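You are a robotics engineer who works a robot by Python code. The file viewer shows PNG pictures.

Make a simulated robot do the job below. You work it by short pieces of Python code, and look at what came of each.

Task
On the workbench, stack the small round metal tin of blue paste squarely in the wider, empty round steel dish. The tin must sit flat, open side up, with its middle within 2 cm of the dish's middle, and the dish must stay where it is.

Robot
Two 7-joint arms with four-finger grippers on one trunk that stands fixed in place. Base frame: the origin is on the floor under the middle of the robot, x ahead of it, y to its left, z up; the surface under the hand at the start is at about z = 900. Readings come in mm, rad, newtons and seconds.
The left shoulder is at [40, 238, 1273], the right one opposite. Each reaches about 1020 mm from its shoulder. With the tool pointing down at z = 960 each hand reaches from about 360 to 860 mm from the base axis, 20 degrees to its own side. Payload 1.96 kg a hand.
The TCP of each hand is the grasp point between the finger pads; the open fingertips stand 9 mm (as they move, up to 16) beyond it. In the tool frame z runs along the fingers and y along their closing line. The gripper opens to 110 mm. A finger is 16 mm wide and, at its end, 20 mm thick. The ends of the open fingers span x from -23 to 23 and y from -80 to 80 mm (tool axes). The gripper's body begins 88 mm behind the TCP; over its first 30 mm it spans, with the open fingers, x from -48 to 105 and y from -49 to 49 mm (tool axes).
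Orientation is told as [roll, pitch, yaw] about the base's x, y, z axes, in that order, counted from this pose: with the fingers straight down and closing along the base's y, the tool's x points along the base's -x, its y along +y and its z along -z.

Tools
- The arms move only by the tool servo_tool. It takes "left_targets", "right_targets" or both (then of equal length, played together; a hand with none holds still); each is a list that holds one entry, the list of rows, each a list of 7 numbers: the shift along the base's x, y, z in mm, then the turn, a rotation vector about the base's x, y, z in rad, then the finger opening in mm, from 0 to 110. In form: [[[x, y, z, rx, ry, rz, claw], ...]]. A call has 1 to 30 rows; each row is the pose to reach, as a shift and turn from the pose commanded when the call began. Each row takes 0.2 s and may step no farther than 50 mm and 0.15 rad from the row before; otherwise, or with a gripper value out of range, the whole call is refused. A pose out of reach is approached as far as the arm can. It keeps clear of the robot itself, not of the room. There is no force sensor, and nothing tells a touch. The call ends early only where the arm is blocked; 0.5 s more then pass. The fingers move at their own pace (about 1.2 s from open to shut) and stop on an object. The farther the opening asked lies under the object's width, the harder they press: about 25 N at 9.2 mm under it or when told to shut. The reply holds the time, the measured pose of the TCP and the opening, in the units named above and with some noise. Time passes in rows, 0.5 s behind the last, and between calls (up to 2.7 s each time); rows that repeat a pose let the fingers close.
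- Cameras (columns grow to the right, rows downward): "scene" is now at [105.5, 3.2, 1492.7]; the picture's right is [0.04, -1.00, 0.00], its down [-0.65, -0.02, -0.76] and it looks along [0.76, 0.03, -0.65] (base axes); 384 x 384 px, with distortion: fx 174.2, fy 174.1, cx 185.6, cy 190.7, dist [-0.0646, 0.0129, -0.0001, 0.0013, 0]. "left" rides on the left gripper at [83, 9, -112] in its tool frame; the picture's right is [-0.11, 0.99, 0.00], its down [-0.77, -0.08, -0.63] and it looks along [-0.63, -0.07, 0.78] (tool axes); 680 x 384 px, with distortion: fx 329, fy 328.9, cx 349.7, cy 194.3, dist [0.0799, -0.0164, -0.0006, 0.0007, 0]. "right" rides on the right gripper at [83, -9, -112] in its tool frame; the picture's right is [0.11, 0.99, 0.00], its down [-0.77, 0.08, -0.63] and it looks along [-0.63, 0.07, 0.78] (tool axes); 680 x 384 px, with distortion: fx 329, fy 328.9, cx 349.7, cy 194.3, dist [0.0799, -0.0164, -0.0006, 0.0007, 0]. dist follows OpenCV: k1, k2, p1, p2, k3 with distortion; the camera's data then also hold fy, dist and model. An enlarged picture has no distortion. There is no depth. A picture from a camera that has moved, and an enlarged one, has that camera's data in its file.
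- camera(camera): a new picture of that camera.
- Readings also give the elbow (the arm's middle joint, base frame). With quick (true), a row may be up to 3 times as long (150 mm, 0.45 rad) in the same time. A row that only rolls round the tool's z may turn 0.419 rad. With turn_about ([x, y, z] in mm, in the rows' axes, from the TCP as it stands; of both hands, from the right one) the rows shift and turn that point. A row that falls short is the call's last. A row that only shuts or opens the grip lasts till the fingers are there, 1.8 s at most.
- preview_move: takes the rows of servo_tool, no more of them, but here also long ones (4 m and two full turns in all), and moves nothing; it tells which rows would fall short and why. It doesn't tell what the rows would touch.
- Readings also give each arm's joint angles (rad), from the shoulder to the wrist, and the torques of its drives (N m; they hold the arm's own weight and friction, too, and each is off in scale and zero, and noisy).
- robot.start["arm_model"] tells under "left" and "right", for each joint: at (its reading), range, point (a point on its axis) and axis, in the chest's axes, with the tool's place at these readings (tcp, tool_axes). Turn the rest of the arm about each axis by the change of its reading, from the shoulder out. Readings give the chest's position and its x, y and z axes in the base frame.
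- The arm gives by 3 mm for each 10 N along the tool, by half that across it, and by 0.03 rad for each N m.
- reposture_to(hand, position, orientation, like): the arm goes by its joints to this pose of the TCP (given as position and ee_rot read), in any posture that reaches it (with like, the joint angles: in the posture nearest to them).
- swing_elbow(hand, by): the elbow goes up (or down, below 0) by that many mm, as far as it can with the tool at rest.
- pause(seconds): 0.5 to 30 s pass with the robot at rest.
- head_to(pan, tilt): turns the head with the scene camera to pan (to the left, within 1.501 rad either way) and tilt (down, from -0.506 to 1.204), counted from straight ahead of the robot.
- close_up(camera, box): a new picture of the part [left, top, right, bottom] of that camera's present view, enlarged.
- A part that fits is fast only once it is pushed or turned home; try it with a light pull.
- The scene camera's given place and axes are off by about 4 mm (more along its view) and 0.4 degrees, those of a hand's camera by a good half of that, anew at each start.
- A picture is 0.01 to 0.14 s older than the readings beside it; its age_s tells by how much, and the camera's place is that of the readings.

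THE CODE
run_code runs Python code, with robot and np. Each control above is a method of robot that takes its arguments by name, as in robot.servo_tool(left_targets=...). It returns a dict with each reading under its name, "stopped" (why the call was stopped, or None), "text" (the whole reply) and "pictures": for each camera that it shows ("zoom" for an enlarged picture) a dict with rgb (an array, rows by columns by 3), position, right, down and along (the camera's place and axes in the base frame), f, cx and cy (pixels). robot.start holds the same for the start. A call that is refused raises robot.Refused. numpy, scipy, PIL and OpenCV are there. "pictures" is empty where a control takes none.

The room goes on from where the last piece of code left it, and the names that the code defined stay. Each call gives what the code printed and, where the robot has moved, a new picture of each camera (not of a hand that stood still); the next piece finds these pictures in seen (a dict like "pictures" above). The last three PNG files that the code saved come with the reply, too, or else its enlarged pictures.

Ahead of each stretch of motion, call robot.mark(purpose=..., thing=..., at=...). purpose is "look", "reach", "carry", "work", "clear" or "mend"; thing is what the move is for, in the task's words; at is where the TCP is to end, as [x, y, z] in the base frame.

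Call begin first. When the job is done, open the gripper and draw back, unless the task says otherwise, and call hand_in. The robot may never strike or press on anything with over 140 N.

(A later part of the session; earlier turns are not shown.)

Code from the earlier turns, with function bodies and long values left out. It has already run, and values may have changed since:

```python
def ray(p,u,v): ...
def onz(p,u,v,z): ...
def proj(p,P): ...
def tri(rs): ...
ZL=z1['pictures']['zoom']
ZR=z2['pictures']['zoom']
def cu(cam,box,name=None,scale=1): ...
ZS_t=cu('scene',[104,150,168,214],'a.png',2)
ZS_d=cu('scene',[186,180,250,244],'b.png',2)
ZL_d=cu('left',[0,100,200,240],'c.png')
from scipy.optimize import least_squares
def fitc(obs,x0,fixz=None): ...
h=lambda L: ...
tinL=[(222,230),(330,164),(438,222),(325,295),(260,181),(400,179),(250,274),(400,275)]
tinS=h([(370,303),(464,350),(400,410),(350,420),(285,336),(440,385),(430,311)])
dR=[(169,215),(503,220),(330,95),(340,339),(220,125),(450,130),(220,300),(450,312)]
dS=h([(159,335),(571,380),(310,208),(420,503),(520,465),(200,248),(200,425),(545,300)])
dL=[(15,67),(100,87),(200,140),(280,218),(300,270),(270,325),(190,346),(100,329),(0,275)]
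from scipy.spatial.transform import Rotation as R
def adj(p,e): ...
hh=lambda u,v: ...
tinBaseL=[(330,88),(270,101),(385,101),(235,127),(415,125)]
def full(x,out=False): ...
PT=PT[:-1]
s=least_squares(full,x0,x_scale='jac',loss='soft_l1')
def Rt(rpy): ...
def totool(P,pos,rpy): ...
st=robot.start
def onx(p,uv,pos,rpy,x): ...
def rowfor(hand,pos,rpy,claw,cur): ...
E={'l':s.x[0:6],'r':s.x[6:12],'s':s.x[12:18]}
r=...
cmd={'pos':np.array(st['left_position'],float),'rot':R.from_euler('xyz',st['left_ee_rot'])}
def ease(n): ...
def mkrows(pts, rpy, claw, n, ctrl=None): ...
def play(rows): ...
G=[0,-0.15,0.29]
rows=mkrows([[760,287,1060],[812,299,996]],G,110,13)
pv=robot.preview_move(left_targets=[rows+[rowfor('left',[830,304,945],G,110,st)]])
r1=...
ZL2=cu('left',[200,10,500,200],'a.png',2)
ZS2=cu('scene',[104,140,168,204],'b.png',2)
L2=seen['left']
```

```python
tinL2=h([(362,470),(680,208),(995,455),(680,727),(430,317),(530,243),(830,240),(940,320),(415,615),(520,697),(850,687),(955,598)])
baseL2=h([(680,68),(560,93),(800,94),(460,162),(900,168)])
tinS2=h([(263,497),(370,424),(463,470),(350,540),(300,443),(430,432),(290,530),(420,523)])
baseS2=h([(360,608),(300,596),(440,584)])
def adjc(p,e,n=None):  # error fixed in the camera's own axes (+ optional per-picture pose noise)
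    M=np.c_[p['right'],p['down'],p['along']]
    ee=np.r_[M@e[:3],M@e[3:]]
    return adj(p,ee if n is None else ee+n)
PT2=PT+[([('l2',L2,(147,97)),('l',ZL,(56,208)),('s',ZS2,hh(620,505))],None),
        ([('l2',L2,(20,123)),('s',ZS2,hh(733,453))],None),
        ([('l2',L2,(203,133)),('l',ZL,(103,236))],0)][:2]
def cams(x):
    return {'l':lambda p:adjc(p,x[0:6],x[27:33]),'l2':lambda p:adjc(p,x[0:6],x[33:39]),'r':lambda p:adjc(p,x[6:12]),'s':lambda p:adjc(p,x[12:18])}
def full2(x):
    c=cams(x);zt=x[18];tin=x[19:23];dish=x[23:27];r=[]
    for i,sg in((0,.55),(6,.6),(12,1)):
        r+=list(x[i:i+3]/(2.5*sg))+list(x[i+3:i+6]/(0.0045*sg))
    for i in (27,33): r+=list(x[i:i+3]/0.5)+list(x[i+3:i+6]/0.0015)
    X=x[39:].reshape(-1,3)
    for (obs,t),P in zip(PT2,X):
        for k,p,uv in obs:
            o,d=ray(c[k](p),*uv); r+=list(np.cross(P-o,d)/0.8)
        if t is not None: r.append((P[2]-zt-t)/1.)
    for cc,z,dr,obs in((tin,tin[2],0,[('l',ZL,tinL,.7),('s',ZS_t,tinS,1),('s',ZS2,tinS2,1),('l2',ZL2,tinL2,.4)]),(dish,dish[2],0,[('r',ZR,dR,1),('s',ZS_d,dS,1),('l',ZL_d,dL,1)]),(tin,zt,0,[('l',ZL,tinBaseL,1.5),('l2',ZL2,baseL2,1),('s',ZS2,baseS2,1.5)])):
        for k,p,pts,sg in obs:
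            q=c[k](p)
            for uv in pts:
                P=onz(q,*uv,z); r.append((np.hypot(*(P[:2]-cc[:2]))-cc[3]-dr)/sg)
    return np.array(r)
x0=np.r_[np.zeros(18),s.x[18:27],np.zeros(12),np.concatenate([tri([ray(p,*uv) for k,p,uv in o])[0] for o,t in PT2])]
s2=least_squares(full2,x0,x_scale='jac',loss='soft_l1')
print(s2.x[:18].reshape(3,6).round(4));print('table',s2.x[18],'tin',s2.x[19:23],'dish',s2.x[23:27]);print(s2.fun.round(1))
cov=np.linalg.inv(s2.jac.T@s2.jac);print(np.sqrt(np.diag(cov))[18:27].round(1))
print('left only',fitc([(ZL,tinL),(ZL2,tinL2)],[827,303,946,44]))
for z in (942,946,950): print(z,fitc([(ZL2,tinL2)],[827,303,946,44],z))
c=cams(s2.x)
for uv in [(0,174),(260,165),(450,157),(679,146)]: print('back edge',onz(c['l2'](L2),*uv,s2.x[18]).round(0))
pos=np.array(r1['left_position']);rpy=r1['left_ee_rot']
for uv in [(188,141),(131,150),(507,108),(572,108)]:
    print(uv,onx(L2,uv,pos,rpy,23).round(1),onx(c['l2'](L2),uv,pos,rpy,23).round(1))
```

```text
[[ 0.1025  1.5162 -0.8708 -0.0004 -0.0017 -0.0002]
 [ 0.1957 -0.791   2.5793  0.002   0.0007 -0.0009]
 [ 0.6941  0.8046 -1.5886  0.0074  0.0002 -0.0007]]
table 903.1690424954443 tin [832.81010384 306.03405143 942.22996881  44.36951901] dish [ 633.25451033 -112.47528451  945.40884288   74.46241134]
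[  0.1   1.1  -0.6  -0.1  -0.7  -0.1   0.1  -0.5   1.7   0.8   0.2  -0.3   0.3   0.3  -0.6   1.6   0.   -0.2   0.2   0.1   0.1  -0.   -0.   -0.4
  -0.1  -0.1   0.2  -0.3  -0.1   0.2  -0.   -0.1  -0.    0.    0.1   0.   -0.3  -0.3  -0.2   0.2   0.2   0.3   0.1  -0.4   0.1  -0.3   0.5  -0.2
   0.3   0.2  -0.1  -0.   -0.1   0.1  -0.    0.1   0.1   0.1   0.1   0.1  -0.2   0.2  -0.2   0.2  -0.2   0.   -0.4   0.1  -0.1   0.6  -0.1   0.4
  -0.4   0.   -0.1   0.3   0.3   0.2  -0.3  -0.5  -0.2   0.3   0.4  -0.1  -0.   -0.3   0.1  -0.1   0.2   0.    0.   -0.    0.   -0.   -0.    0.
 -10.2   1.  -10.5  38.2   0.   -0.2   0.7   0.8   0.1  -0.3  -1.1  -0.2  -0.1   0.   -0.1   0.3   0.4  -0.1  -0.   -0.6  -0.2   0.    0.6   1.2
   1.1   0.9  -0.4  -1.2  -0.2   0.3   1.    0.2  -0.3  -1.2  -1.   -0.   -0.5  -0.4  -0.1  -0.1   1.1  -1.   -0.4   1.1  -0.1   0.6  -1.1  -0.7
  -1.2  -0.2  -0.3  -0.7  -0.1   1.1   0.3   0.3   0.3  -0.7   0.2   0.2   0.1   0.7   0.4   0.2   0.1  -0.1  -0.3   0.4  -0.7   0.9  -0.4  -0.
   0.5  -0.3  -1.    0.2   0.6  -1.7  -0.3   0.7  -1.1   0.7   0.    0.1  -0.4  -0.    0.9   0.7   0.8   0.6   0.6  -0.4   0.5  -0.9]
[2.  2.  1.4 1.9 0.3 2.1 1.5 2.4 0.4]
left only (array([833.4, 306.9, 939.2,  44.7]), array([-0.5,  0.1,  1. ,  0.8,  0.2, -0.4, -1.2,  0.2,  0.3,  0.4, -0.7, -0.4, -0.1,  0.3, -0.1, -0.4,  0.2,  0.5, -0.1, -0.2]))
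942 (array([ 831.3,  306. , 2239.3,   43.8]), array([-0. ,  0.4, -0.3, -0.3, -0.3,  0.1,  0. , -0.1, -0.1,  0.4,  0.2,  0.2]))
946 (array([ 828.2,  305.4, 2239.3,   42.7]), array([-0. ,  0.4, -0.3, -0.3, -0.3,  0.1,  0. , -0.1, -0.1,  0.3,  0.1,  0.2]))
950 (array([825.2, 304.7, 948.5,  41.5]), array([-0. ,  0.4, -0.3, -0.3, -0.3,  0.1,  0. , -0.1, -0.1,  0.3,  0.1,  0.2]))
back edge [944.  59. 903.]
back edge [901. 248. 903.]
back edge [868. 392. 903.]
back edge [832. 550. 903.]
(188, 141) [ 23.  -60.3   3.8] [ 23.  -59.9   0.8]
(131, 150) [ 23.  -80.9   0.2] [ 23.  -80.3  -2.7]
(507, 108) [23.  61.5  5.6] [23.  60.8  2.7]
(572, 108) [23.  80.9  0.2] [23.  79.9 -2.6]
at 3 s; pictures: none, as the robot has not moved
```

```python
PT2=[p for i,p in enumerate(PT2) if i!=9]
x0=np.r_[np.zeros(18),s.x[18:27],np.zeros(12),np.concatenate([tri([ray(p,*uv) for k,p,uv in o])[0] for o,t in PT2])]
s2=least_squares(full2,x0,x_scale='jac')
print(s2.x[:18].reshape(3,6).round(4));print('table',s2.x[18],'tin',s2.x[19:23],'dish',s2.x[23:27]);print(np.abs(s2.fun).max(),(s2.fun**2).sum(),len(s2.fun))
cov=np.linalg.inv(s2.jac.T@s2.jac);print(np.sqrt(np.diag(cov))[18:27].round(1))
c=cams(s2.x)
F1=cu('left',[110,110,240,220],'a.png',2);F2=cu('left',[470,85,600,195],'b.png',2)
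for z in (F1,F2): print({a:b for a,b in z.items() if a in('f','cx','cy')})
Rm=Rt(rpy)
for F,sg in((F1,-1),(F2,1)):
    for q in ([23,61.5,9],[7,61.5,9],[23,80,1.5],[-7,61.5,9]):
        P=pos+Rm@(np.array(q)*[1,sg,1]);print(sg,q,(proj(F,P)*2).round(0),(proj(c['l2'](F),P)*2).round(0))
```

```text
[[ 0.2519  1.1341 -0.9007 -0.0005 -0.0017 -0.0005]
 [ 0.0954 -1.0148  1.9351  0.0024  0.0005 -0.0007]
 [ 0.9317 -0.0373 -2.3705  0.0059  0.0001 -0.0004]]
table 902.959286860464 tin [832.58462288 306.14789878 941.96261418  44.39115988] dish [ 633.08939215 -112.77201394  945.14456463   74.5167478 ]
1.480446710849833 47.37258032986348 183
[1.6 1.5 1.3 1.5 0.2 1.7 1.3 1.9 0.4]
{'f': 1164.9, 'cx': 941.9, 'cy': 294.4}
{'f': 1171.8, 'cx': -298.9, 'cy': 382.0}
-1 [23, 61.5, 9] [[774. 175.]] [[784. 156.]]
-1 [7, 61.5, 9] [[878. 401.]] [[887. 382.]]
-1 [23, 80, 1.5] [[407. 272.]] [[420. 251.]]
-1 [-7, 61.5, 9] [[958. 576.]] [[965. 556.]]
1 [23, 61.5, 9] [[474. 135.]] [[466. 118.]]
1 [7, 61.5, 9] [[424. 393.]] [[418. 375.]]
1 [23, 80, 1.5] [[897. 162.]] [[886. 143.]]
1 [-7, 61.5, 9] [[386. 589.]] [[380. 571.]]
at 3 s; pictures: a.png, b.png
```

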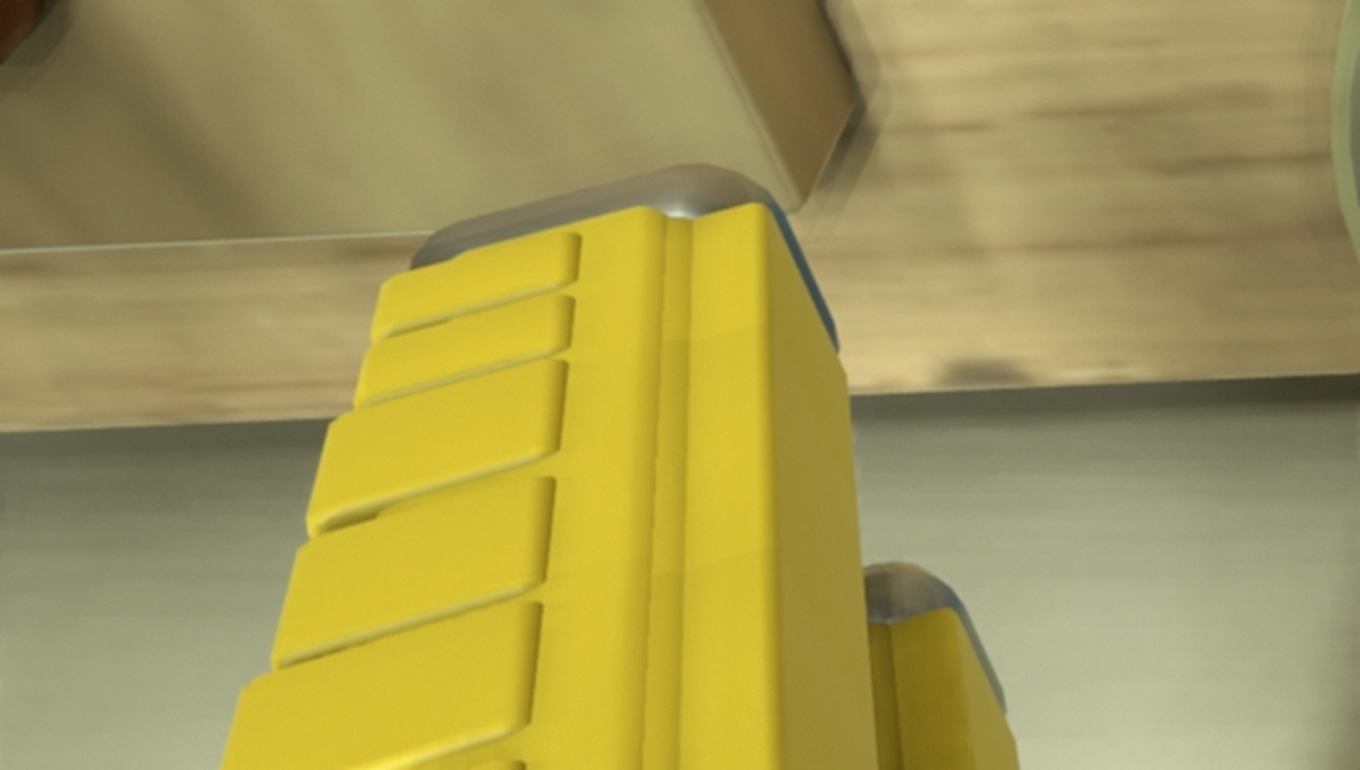

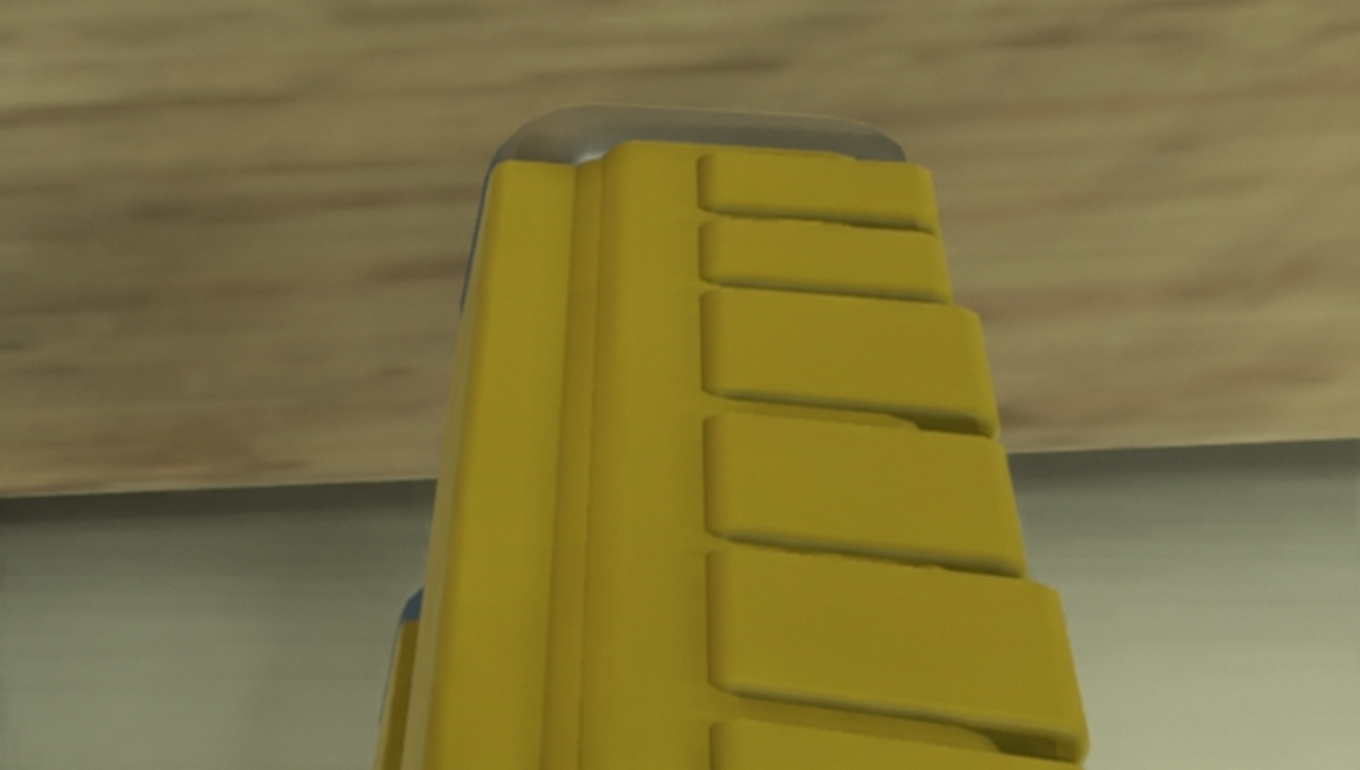

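```python
G=[0,-0.15,0.32]
goal=[832.5,305.0,942.8]
rows=mkrows([[829,304,972],goal],G,102,6)
pv=robot.preview_move(left_targets=[rows]);print(pv['text'])
if 'every row is in reach' in pv['text']:
    robot.mark(purpose='reach',thing='small round metal tin of blue paste',at=goal)
    r2=play(rows)
    ZL3=cu('left',[130,40,590,330],'a.png',2)
    ZS3=cu('scene',[104,140,168,204],'b.png',2)
```

```text
every row is in reach
time: 4.6
left_position: [832.9, 304.5, 942.1]
left_ee_rot: [0.0, -0.145, 0.322]
left_opening: 102.2
left_joint angles: [1.447, 0.335, -1.627, 0.6, -2.094, 1.546, -2.99]
left_joint torques: [51.92, 0.66, 4.77, -0.38, 0.13, -0.08, -0.48]
left_elbow: [466.9, 352.5, 1217.8]
right_position: [429.4, -124.7, 1128.7]
right_ee_rot: [0.002, 0.001, 0.128]
right_opening: 109.9
right_joint angles: [1.592, 0.602, -1.337, 2.232, -2.168, 2.183, -2.388]
right_joint torques: [32.16, 0.07, 7.59, -3.87, 0.28, -0.11, -0.09]
right_elbow: [423.4, -463.7, 1289.1]
left joints allow a turn about the tool's z of: [0.0, -6.109]
chest position: [-0.3, 0.4, 1273.9]
chest axes: [[1.0, 0.0, -0.0001], [0.0, 1.0, 0.0001], [0.0001, -0.0001, 1.0]]
head pan, tilt: [0.037, 0.71]
cmd [832.5 305.  942.8] [ 0.   -0.15  0.32]
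at 5 s; pictures: scene, left, a.png, b.png
```

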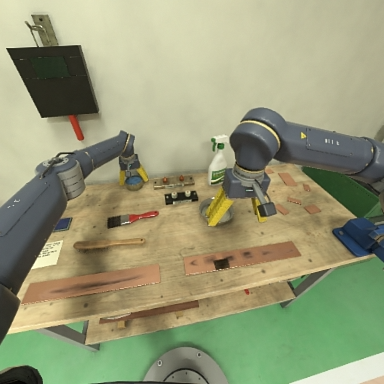

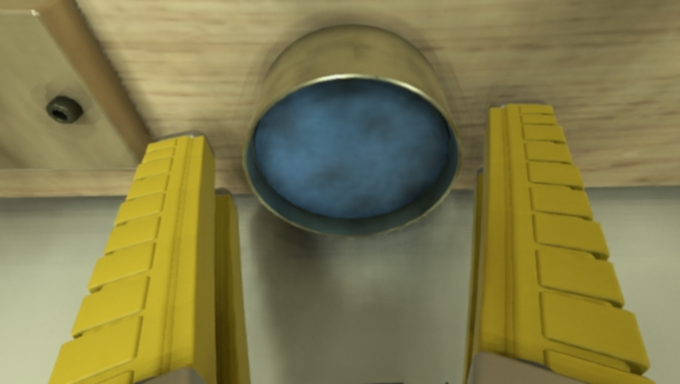

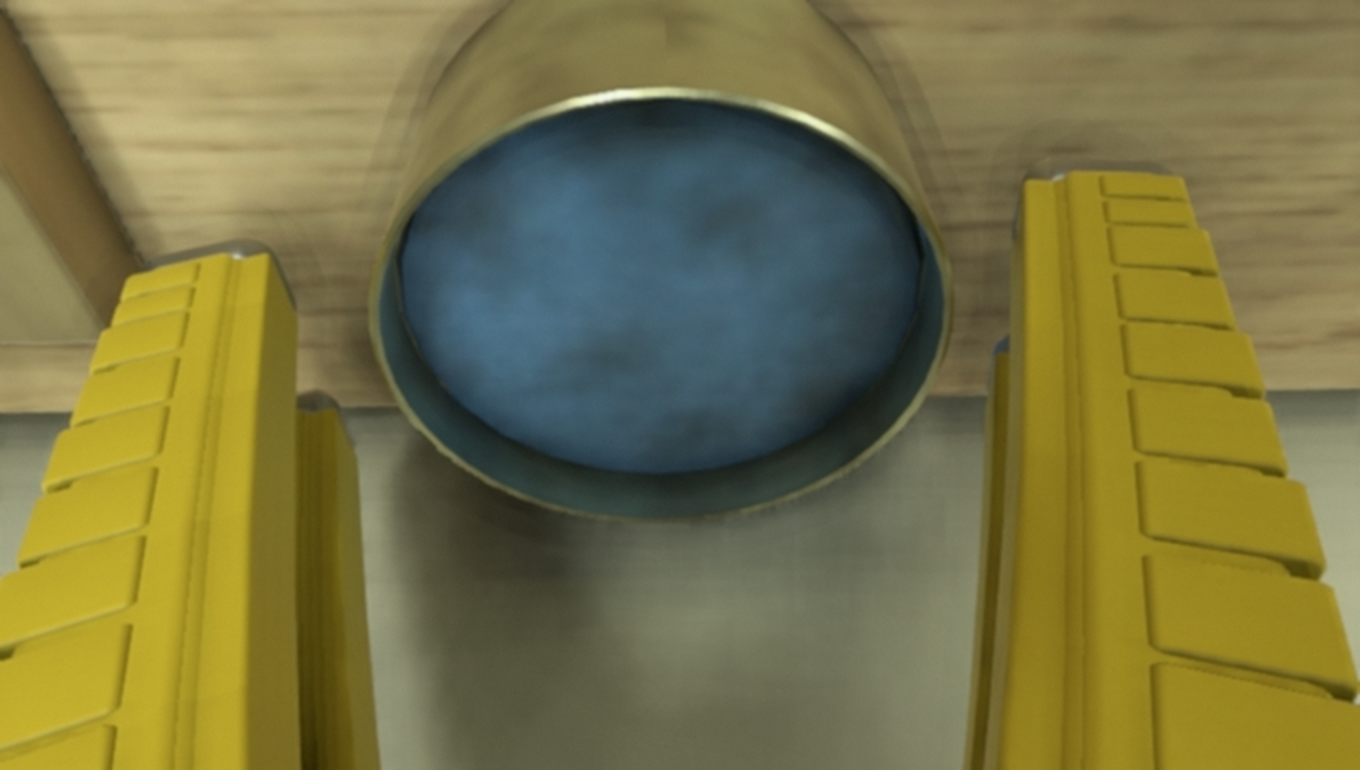

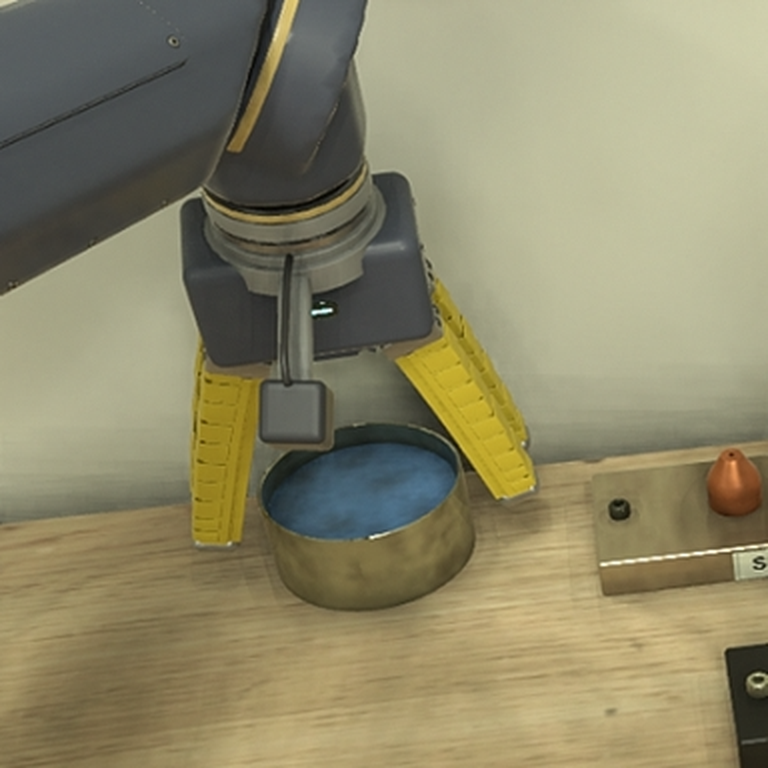

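```python
tinL3=h([(375,310),(660,93),(947,290),(660,519),(420,193),(530,118),(800,116),(900,186),(420,426),(520,495),(800,494),(900,424)])
pos=np.array(r2['left_position']);rpy=r2['left_ee_rot']
def fitr(p,pts,r,x0):
    def res(x): return [np.hypot(*(onz(p,u,v,x[2])[:2]-x[:2]))-r for u,v in pts]
    q=least_squares(res,x0);return q.x,np.abs(q.fun).max()
for nm,p in(('raw',ZL3),('adj',adjc(ZL3,s2.x[:6]))):
    X,e=fitr(p,tinL3,44.4,[832,306,942]);print(nm,X.round(1),round(e,2),'tool',totool(X,pos,rpy).round(1))
print(fitc([(adjc(ZL,s2.x[:6]),tinL),(adjc(ZL2,s2.x[:6]),tinL2),(adjc(ZL3,s2.x[:6]),tinL3)],[832,306,942,44]))
print(fitc([(ZL2,tinL2),(ZL3,tinL3)],[832,306,942,44]))
```

```text
raw [831.3 306.  940.5] 0.54 tool [1.3 2.  1.4]
adj [831.4 306.  942. ] 0.51 tool [ 0.9  1.9 -0.1]
(array([832.4, 306.3, 941.7,  44.5]), array([-0.3, -0.1,  0.9,  1.1,  0.1, -0.6, -0.8,  0.2, -0.1, -0.2, -0.7,  0. , -0.7, -0.4, -0.6, -0.7,  0.1,  0.7,  0.3,  0.1,  0.1,  0.7, -0.1,
       -1.1,  0.7,  0.8,  0.8,  0.3, -0.2, -0.4, -0. , -0.1]))
(array([833.7, 306.6, 938.3,  45.1]), array([-0.3, -0.2, -0.6, -0.2, -0.8, -0.5, -0.6, -0.6, -0.2,  0.5,  0.2,  0.1,  0.1,  0.6,  0.1, -0.6,  0.6,  0.7,  0.7,  0.3,  0. , -0. ,  0.5,
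        0.3]))
at 5 s; pictures: none, as the robot has not moved
```

```python
robot.mark(purpose='reach',thing='small round metal tin of blue paste',at=[831.8,306.3,943.0])
d=[-0.8,1.4,0.3]
r3=play([d+[0,0,0,76]]*4)
ZL4=cu('left',[130,40,590,330],'a.png',2)
ZS4=cu('scene',[104,140,168,204],'b.png',2)
```

```text
time: 6.0
left_position: [832.2, 305.6, 943.2]
left_ee_rot: [0.0, -0.147, 0.323]
left_opening: 82.5
left_joint angles: [1.449, 0.344, -1.628, 0.616, -2.096, 1.546, -2.983]
left_joint torques: [50.95, -0.39, 4.84, -0.53, 0.17, -0.05, -0.47]
left_elbow: [464.4, 357.0, 1216.7]
right_position: [429.3, -124.6, 1128.7]
right_ee_rot: [0.002, 0.001, 0.128]
right_opening: 109.9
right_joint angles: [1.592, 0.602, -1.335, 2.232, -2.168, 2.183, -2.388]
right_joint torques: [32.51, -0.91, 7.76, -4.0, 0.21, -0.01, -0.04]
right_elbow: [423.4, -463.7, 1289.1]
left joints allow a turn about the tool's z of: [0.0, -6.109]
chest position: [-0.4, 0.5, 1273.9]
chest axes: [[1.0, 0.0, 0.0], [0.0, 1.0, 0.0], [0.0, 0.0, 1.0]]
head pan, tilt: [0.037, 0.71]
cmd [831.7 306.4 943.1] [ 0.   -0.15  0.32]
at 6 s; pictures: scene, left, a.png, b.png
```

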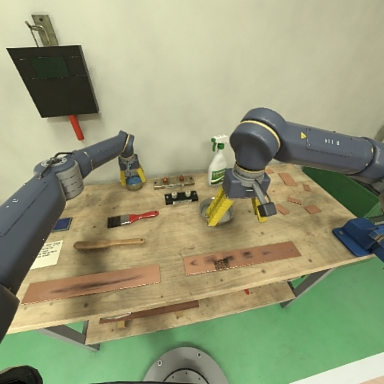

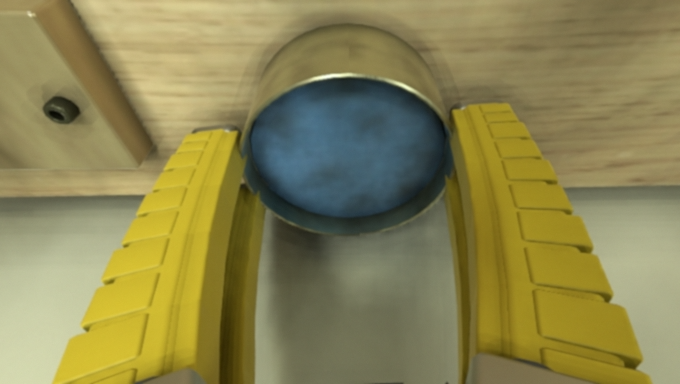

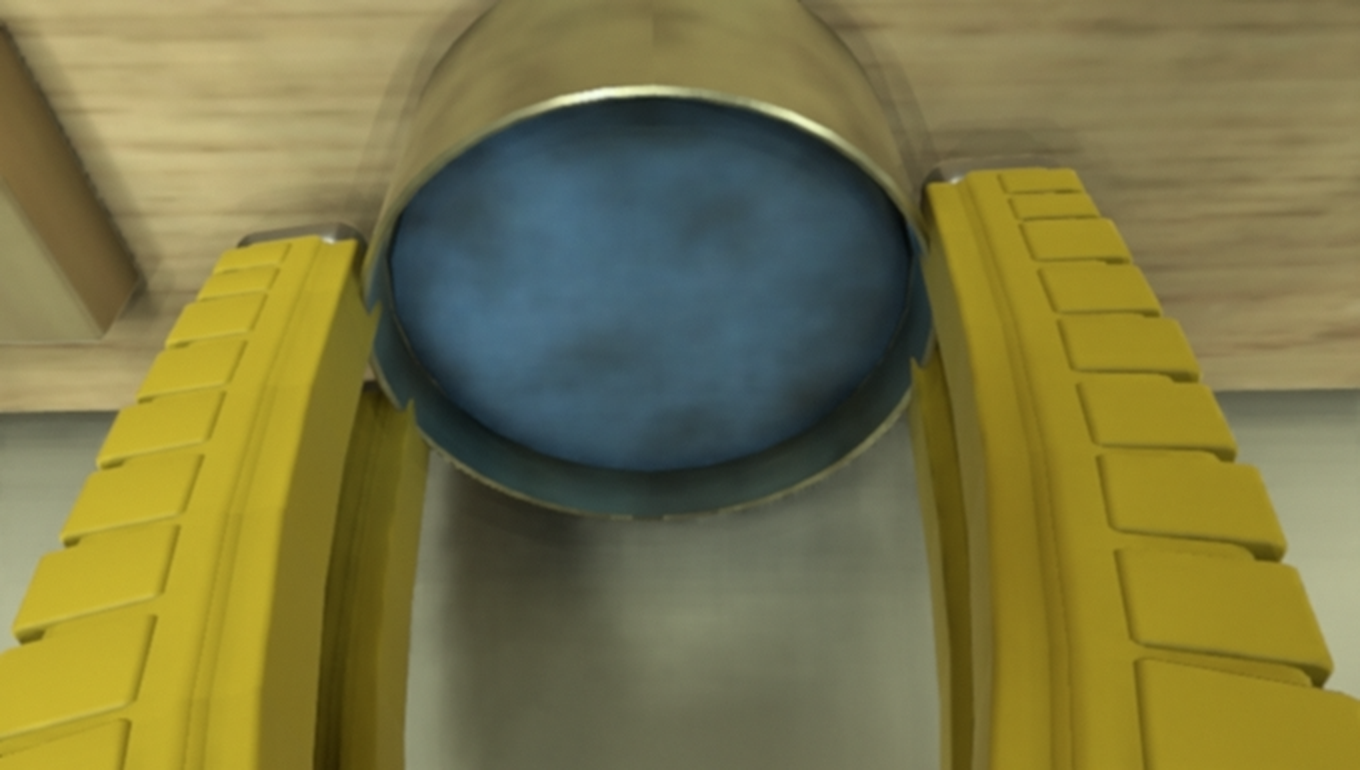

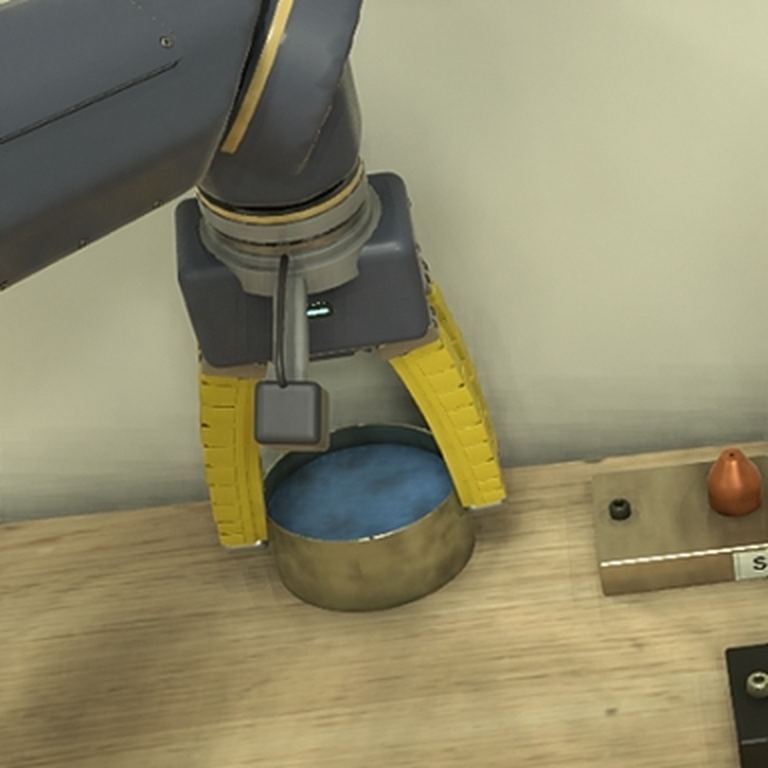

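```python
pos=np.array(r3['left_position']);rpy=r3['left_ee_rot']
for uv in h([(220,252),(242,238),(350,222),(358,242),(1075,171),(1055,158),(950,162),(927,184),(165,342),(1160,305)]):
    print(np.round(uv),onx(ZL4,uv,pos,rpy,23).round(1),onx(adjc(ZL4,s2.x[:6]),uv,pos,rpy,23).round(1))
tinL4=h([(650,92),(650,517),(415,190),(520,118),(790,115),(890,184),(440,450),(520,496),(790,491),(890,421)])
for nm,p in(('raw',ZL4),('adj',adjc(ZL4,s2.x[:6]))):
    X,e=fitr(p,tinL4,44.4,[832,306,942]);print(nm,X.round(1),round(e,2),'tool',totool(X,pos,rpy).round(1))
for yaw2 in (0.32,0.1,-0.1,-0.3):
    rows=[rowfor('left',[815,295,1000],[0,-.15,.32],76,r3),rowfor('left',[720,120,1040],[0,-.15,(yaw2+.32)/2],76,r3),rowfor('left',[633,-112,1010],[0,-.15,yaw2],76,r3),rowfor('left',[633,-112,945],[0,-.15,yaw2],76,r3),rowfor('left',[633,-112,1050],[0,-.15,yaw2],76,r3)]
    print(yaw2,robot.preview_move(left_targets=[rows])['text'])
```

```text
[110. 126.] [ 23.  -63.1   8.1] [ 23.  -62.7   5.9]
[121. 119.] [ 23.  -61.1  12.2] [ 23.  -60.7  10. ]
[175. 111.] [ 23.  -44.1  14. ] [ 23.  -43.8  11.7]
[179. 121.] [ 23.  -40.8   6.8] [ 23.  -40.6   4.6]
[537.  85.] [23.  64.5  6.5] [23.  64.1  4.3]
[527.  79.] [23.  63.3 11.3] [23.  63.   9.1]
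[475.  81.] [23.  48.8 13.5] [23.  48.5 11.3]
[463.  92.] [23.  43.8  7.1] [23.  43.6  4.9]
[ 82. 171.] [ 23.  -60.9 -16.4] [ 23.  -60.5 -18.5]
[580. 152.] [ 23.   61.3 -28.4] [ 23.   61.  -30.3]
raw [831.2 306.9 941.1] 0.28 tool [0.9 1.6 2. ]
adj [831.3 306.9 942.6] 0.3 tool [0.5 1.5 0.5]
0.32 every row is in reach
0.1 every row is in reach
-0.1 every row is in reach
-0.3 every row is in reach
at 6 s; pictures: scene
```

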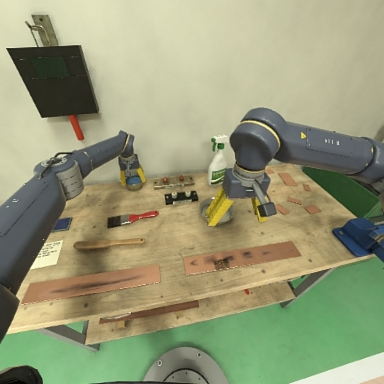

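```python
G2=[0,-0.15,0.15]
goal=[633.0,-113.5,1002.0]
rows=mkrows([[826,304,1085],[700,190,1045],[628,-118,1085],goal],G2,76,19)
A_=np.array(rows)[:,:3]
print(np.c_[A_+cmd['pos'],np.linalg.norm(np.diff(np.vstack([np.zeros(3),A_]),axis=0),axis=1)].round(0))
pv=robot.preview_move(left_targets=[rows]);print(pv['text'])
if 'every row is in reach' in pv['text']:
    robot.mark(purpose='carry',thing='small round metal tin of blue paste',at=goal)
    r4=play(rows)
    ZL5=cu('left',[130,0,590,260],'a.png',2)
    ZR5=cu('right',[220,120,420,300],'b.png',2)
```

```text
[[ 831.  306.  952.    9.]
 [ 829.  305.  966.   15.]
 [ 825.  300.  985.   20.]
 [ 815.  290. 1006.   25.]
 [ 800.  271. 1024.   30.]
 [ 781.  245. 1038.   34.]
 [ 762.  214. 1046.   37.]
 [ 743.  180. 1052.   40.]
 [ 724.  143. 1055.   41.]
 [ 706.  105. 1057.   42.]
 [ 690.   67. 1057.   41.]
 [ 676.   30. 1056.   40.]
 [ 663.   -5. 1053.   37.]
 [ 653.  -37. 1049.   34.]
 [ 644.  -66. 1043.   30.]
 [ 638.  -89. 1034.   25.]
 [ 634. -105. 1023.   20.]
 [ 633. -113. 1011.   14.]
 [ 633. -114. 1002.    9.]]
every row is in reach
time: 10.2
left_position: [632.2, -113.2, 1000.1]
left_ee_rot: [0.003, -0.149, 0.153]
left_opening: 82.5
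left_joint angles: [1.524, 0.0, -1.628, 1.318, -2.313, 1.801, -2.218]
left_joint torques: [45.95, -0.92, 11.68, 0.02, 0.08, -0.13, -0.49]
left_elbow: [481.9, 203.3, 1252.1]
right_position: [429.4, -124.7, 1128.7]
right_ee_rot: [0.002, 0.001, 0.128]
right_opening: 109.9
right_joint angles: [1.592, 0.602, -1.335, 2.232, -2.168, 2.183, -2.388]
right_joint torques: [31.85, 0.09, 7.43, -3.92, 0.21, -0.08, -0.04]
right_elbow: [423.4, -463.7, 1289.1]
left joints allow a turn about the tool's z of: [0.873, -5.411]
chest position: [-0.4, 0.5, 1273.9]
chest axes: [[1.0, 0.0, 0.0], [0.0, 1.0, 0.0], [0.0, 0.0, 1.0]]
head pan, tilt: [0.037, 0.71]
cmd [ 633.  -113.5 1002. ] [ 0.   -0.15  0.15]
at 10 s; pictures: scene, left, a.png, b.png
```

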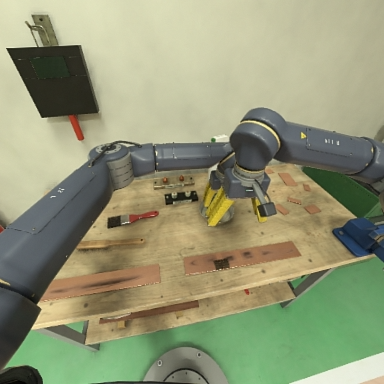

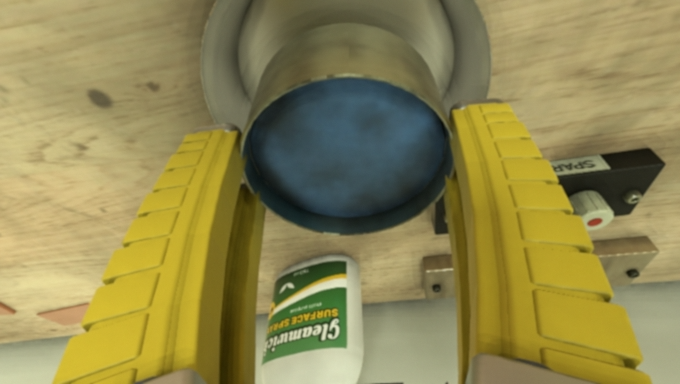

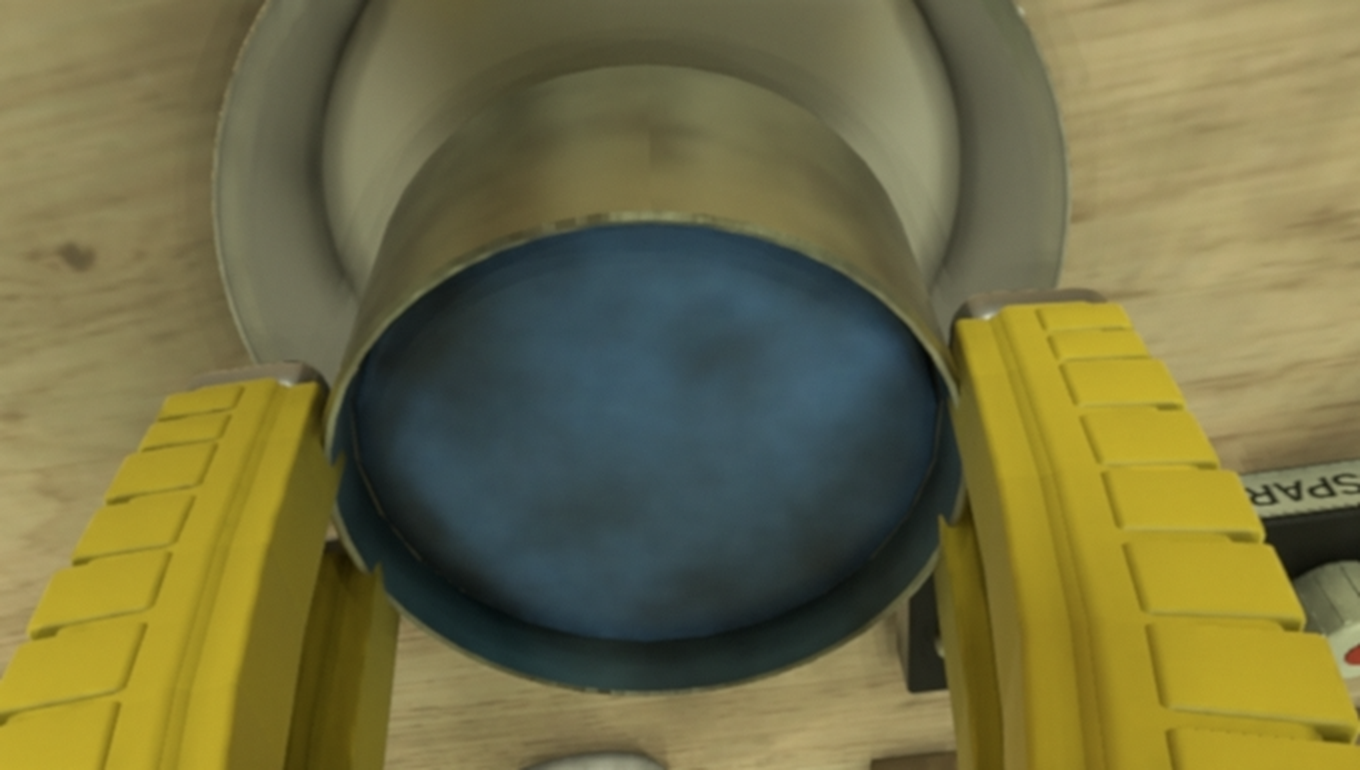

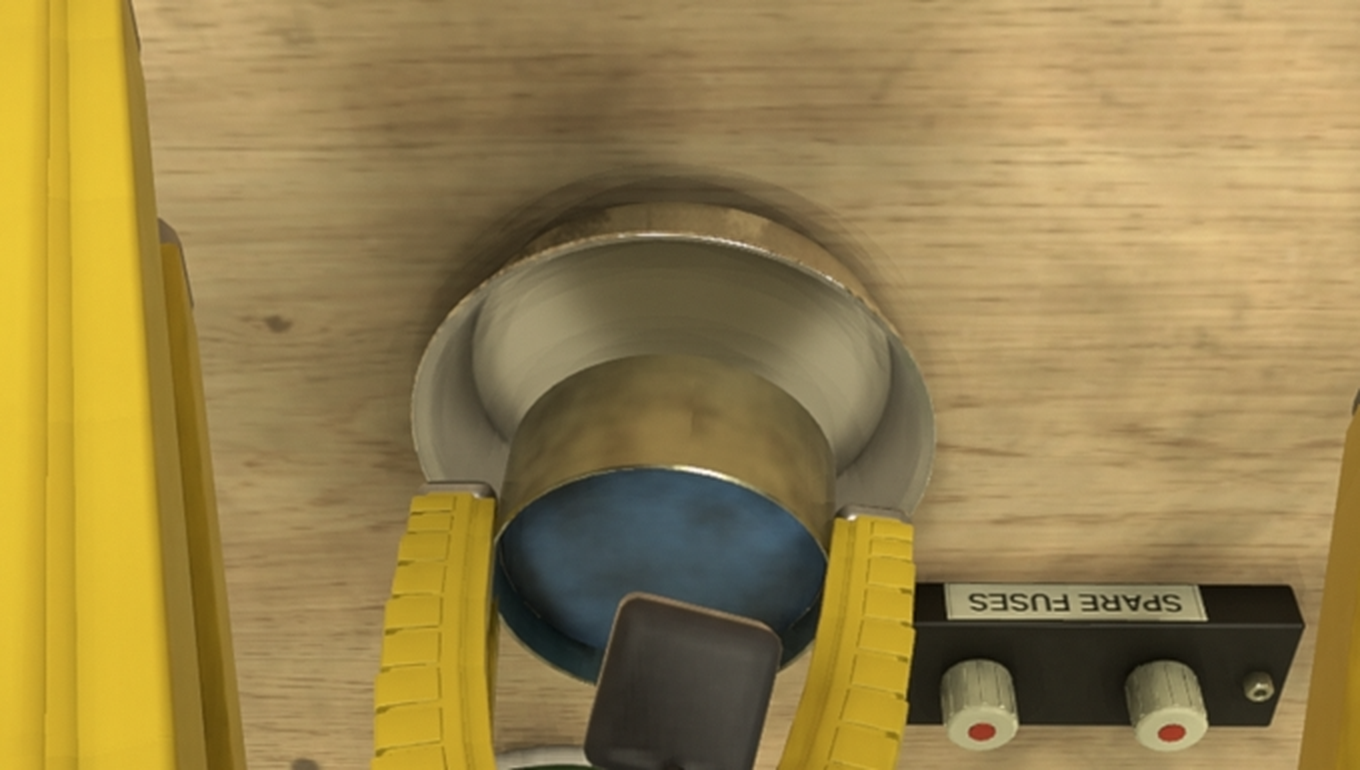

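```python
pos=np.array(r4['left_position']);rpy=r4['left_ee_rot']
dL5=h([(266,2),(229,95),(215,200),(226,295),(253,362),(1017,5),(1056,100),(1068,195),(1059,282)])
tinL5=h([(650,217),(640,691),(400,308),(520,237),(790,233),(900,306),(420,622),(520,672),(780,668),(890,606)])
tinR5=h([(670,467),(560,486),(505,527),(780,499),(822,550),(520,638),(590,682),(800,650)])
dR5=h([(413,415),(670,235),(934,425),(470,297),(560,250),(790,262),(880,322),(425,478),(915,508)])
for nm,f in(('raw',lambda p,k:p),('adj',lambda p,k:adjc(p,s2.x[k:k+6]))):
    X,e=fitr(f(ZL5,0),tinL5,44.4,[633,-113,1000]);print(nm,'tin L',X.round(1),round(e,2),'tool',totool(X,pos,rpy).round(1))
    X,e=fitr(f(ZL5,0),dL5,74.5,[633,-113,945]);print(nm,'dish L',X.round(1),round(e,2))
    X,e=fitr(f(ZR5,6),tinR5,44.4,[633,-113,1000]);print(nm,'tin R',X.round(1),round(e,2))
    X,e=fitr(f(ZR5,6),dR5,74.5,[633,-113,945]);print(nm,'dish R',X.round(1),round(e,2))
    print(nm,'tin LR',fitc([(f(ZL5,0),tinL5),(f(ZR5,6),tinR5)],[633,-113,1000,44]))
    print(nm,'dish LR',fitc([(f(ZL5,0),dL5),(f(ZR5,6),dR5)],[633,-113,945,74]))
```

```text
raw tin L [ 631.8 -113.3  996.4] 0.58 tool [ 1.  -0.   3.6]
raw dish L [ 634.9 -113.4  941.7] 0.34
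raw tin R [ 633.9 -113.1 1000.5] 1.05
raw dish R [ 633.4 -113.7  948.8] 0.59
raw tin LR (array([ 625. , -114.1, 1005.2,   41.7]), array([ 0.3, -2.8, -0.2,  0.3,  1.1,  0.2, -2.2, -2.7, -2.5, -1.7, -1.3, -1.2,  0.4,  0.3,  0. ,  3.5,  5.6,  2.8]))
raw dish LR (array([ 637.1, -113.2,  943.8,   75. ]), array([ 1.4,  0.3, -0.6, -0.9, -1.7,  1. ,  0.1, -0.7, -1.2,  0.2,  0.1,  0.4,  0.2, -0.1, -0.5, -0.8,  1.4,  1.1]))
adj tin L [ 631.9 -113.3  997.9] 0.61 tool [ 0.6 -0.1  2.1]
adj dish L [ 635.1 -113.5  943.2] 0.35
adj tin R [ 634.  -112.8  997.3] 1.05
adj dish R [ 633.2 -113.4  945.9] 0.57
adj tin LR (array([ 629.6, -113.4, 1000.6,   43.4]), array([-0.1, -0.4, -0.1,  0. ,  0.6, -0.2, -0.1, -0.4, -0.7, -0.5, -0.2, -0.7, -0.2,  1. , -0.2,  0.4,  1.6,  0.1]))
adj dish LR (array([ 636.2, -113.3,  942.6,   75.2]), array([ 0.6, -0. , -0.3,  0.1, -0.1,  0.2, -0.2, -0.5, -0.4, -0.5,  0.4,  0.5,  0. , -0.1, -0.1, -0.4,  0.3,  0.6]))
at 10 s; pictures: none, as the robot has not moved
```

```python
goal=[635.0,-113.7,947.0]
rows=mkrows([[635.0,-113.7,985],goal],G2,76,7)
robot.mark(purpose='carry',thing='small round metal tin of blue paste',at=goal)
r5=play(rows)
ZL6=cu('left',[110,0,600,300],'a.png',2)
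ZR6=cu('right',[220,120,420,300],'b.png',2)
```

```text
time: 12.0
left_position: [634.5, -113.1, 955.1]
left_ee_rot: [-0.001, -0.15, 0.154]
left_opening: 84.3
left_joint angles: [1.45, -0.009, -1.642, 1.281, -2.356, 1.749, -2.211]
left_joint torques: [33.47, -3.51, 4.52, 0.46, 0.34, -0.72, -0.43]
left_elbow: [477.7, 200.4, 1216.8]
right_position: [428.8, -124.4, 1129.0]
right_ee_rot: [0.002, -0.001, 0.128]
right_opening: 109.9
right_joint angles: [1.592, 0.602, -1.335, 2.232, -2.168, 2.183, -2.388]
right_joint torques: [32.32, 0.22, 7.0, -3.46, 0.21, -0.05, -0.09]
right_elbow: [423.4, -463.7, 1289.1]
left joints allow a turn about the tool's z of: [0.873, -5.411]
chest position: [0.5, 0.1, 1273.7]
chest axes: [[1.0, 0.0002, 0.0005], [-0.0002, 1.0, -0.0002], [-0.0005, 0.0002, 1.0]]
head pan, tilt: [0.037, 0.71]
cmd [ 635.  -113.7  947. ] [ 0.   -0.15  0.15]
at 12 s; pictures: scene, left, a.png, b.png
```

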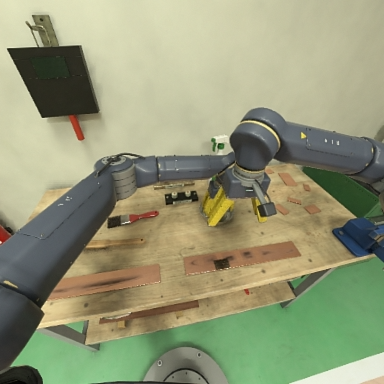

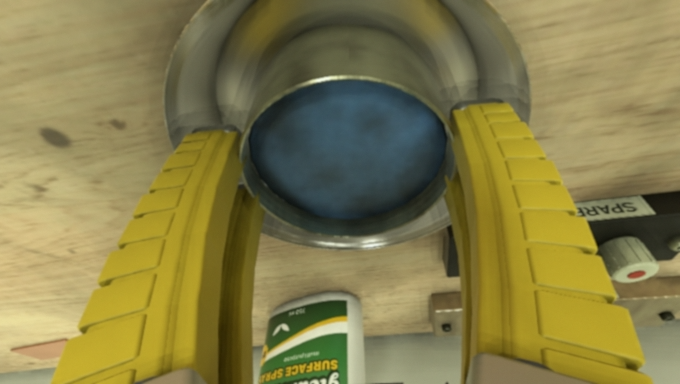

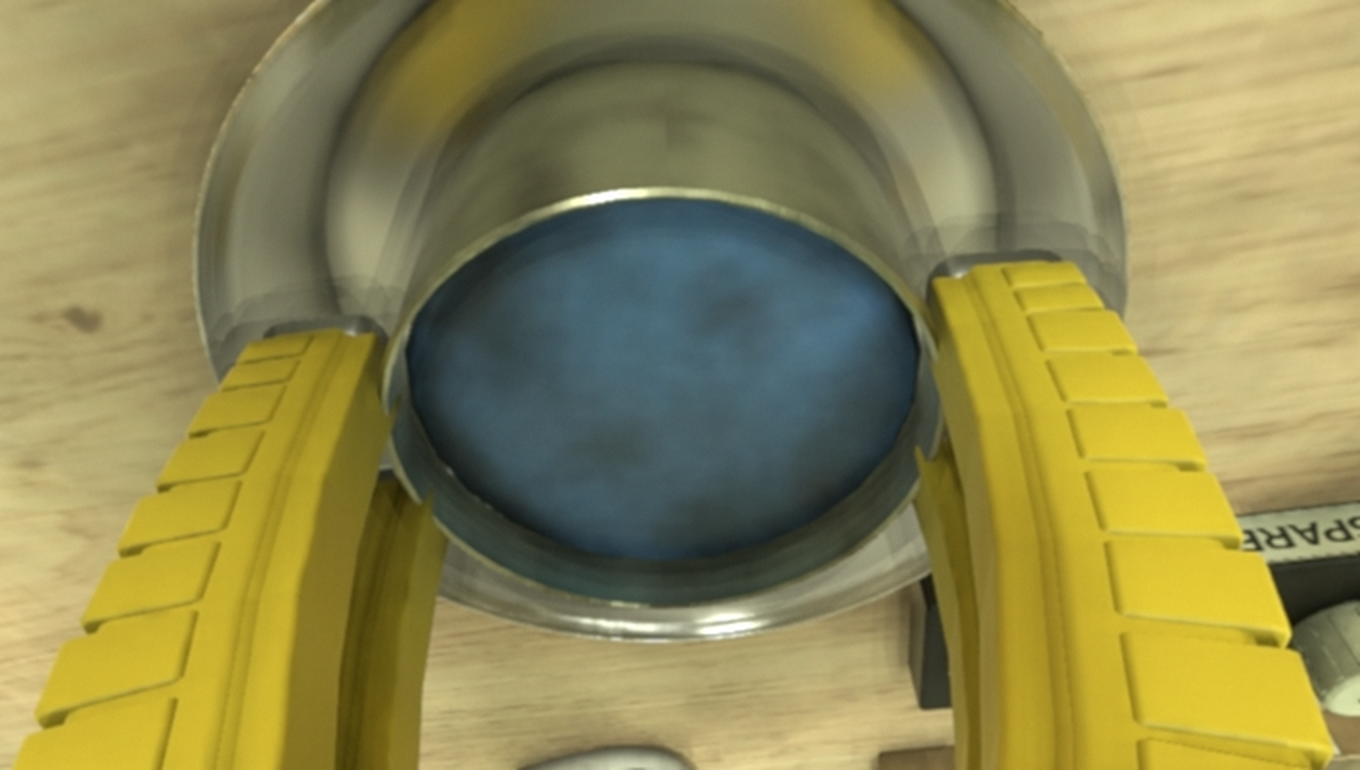

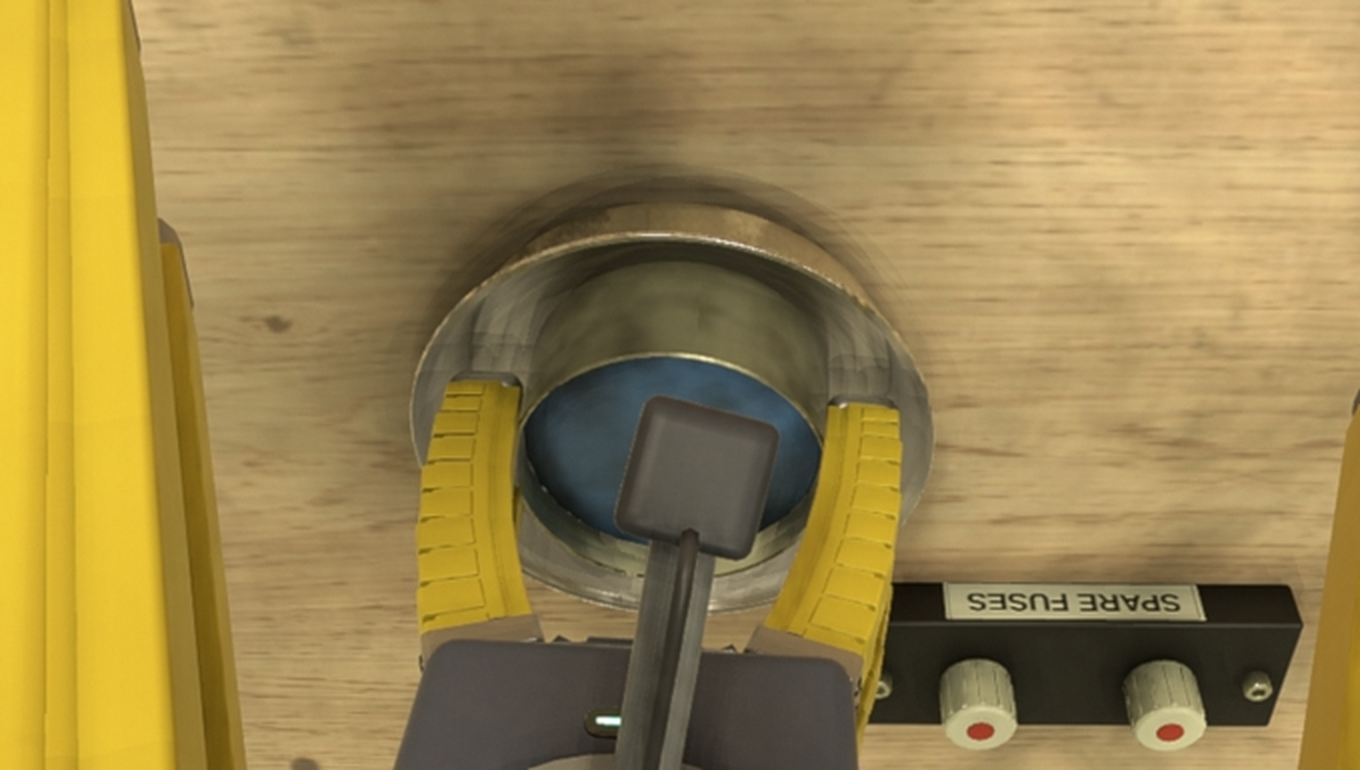

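```python
p0=cmd['pos'].copy()
end=np.array([590,50,1100.])
rows=[[0,0,8,0,0,0,76],[0,0,8,0,0,0,91],[0,0,13,0,0,0,91],[0,0,24,0,0,0,91],[-1,1,41,0,0,0,98],[-4,6,63,0,0,0,106],[-10,20,87,0,0,0,110],[-18,44,109,0,0,0,110],[-26,76,126,0,0,0,110],[-33,108,139,0,0,0,110],[-39,135,147,0,0,0,110],[-43,154,151,0,0,0,110],[-45,163.7,153,0,0,0,110]]
pv=robot.preview_move(left_targets=[rows]);print(pv['text'])
if 'every row is in reach' in pv['text']:
    robot.mark(purpose='clear',thing='small round metal tin of blue paste',at=list(end))
    r6=play(rows)
    ZR7=cu('right',[240,140,400,280],'a.png',2)
    ZS7=cu('scene',[186,180,250,244],'b.png',2)
```

```text
every row is in reach
time: 15.5
left_position: [590.9, 51.5, 1099.1]
left_ee_rot: [-0.004, -0.153, 0.154]
left_opening: 109.9
left_joint angles: [1.674, 0.394, -1.576, 1.775, -2.244, 1.92, -2.229]
left_joint torques: [42.33, -1.99, 11.8, -0.93, 0.22, 0.14, -0.52]
left_elbow: [458.8, 378.3, 1315.9]
right_position: [429.4, -124.6, 1128.6]
right_ee_rot: [0.002, 0.001, 0.128]
right_opening: 109.9
right_joint angles: [1.592, 0.602, -1.335, 2.232, -2.168, 2.182, -2.388]
right_joint torques: [33.31, -0.45, 7.2, -3.7, 0.21, 0.01, -0.05]
right_elbow: [425.2, -463.3, 1289.6]
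left joints allow a turn about the tool's z of: [0.873, -5.585]
chest position: [0.3, -0.3, 1273.8]
chest axes: [[1.0, 0.0, -0.0001], [0.0, 1.0, 0.0], [0.0001, 0.0, 1.0]]
head pan, tilt: [0.037, 0.71]
cmd [ 590.   50. 1100.] [ 0.   -0.15  0.15]
at 15 s; pictures: scene, left, a.png, b.png
```

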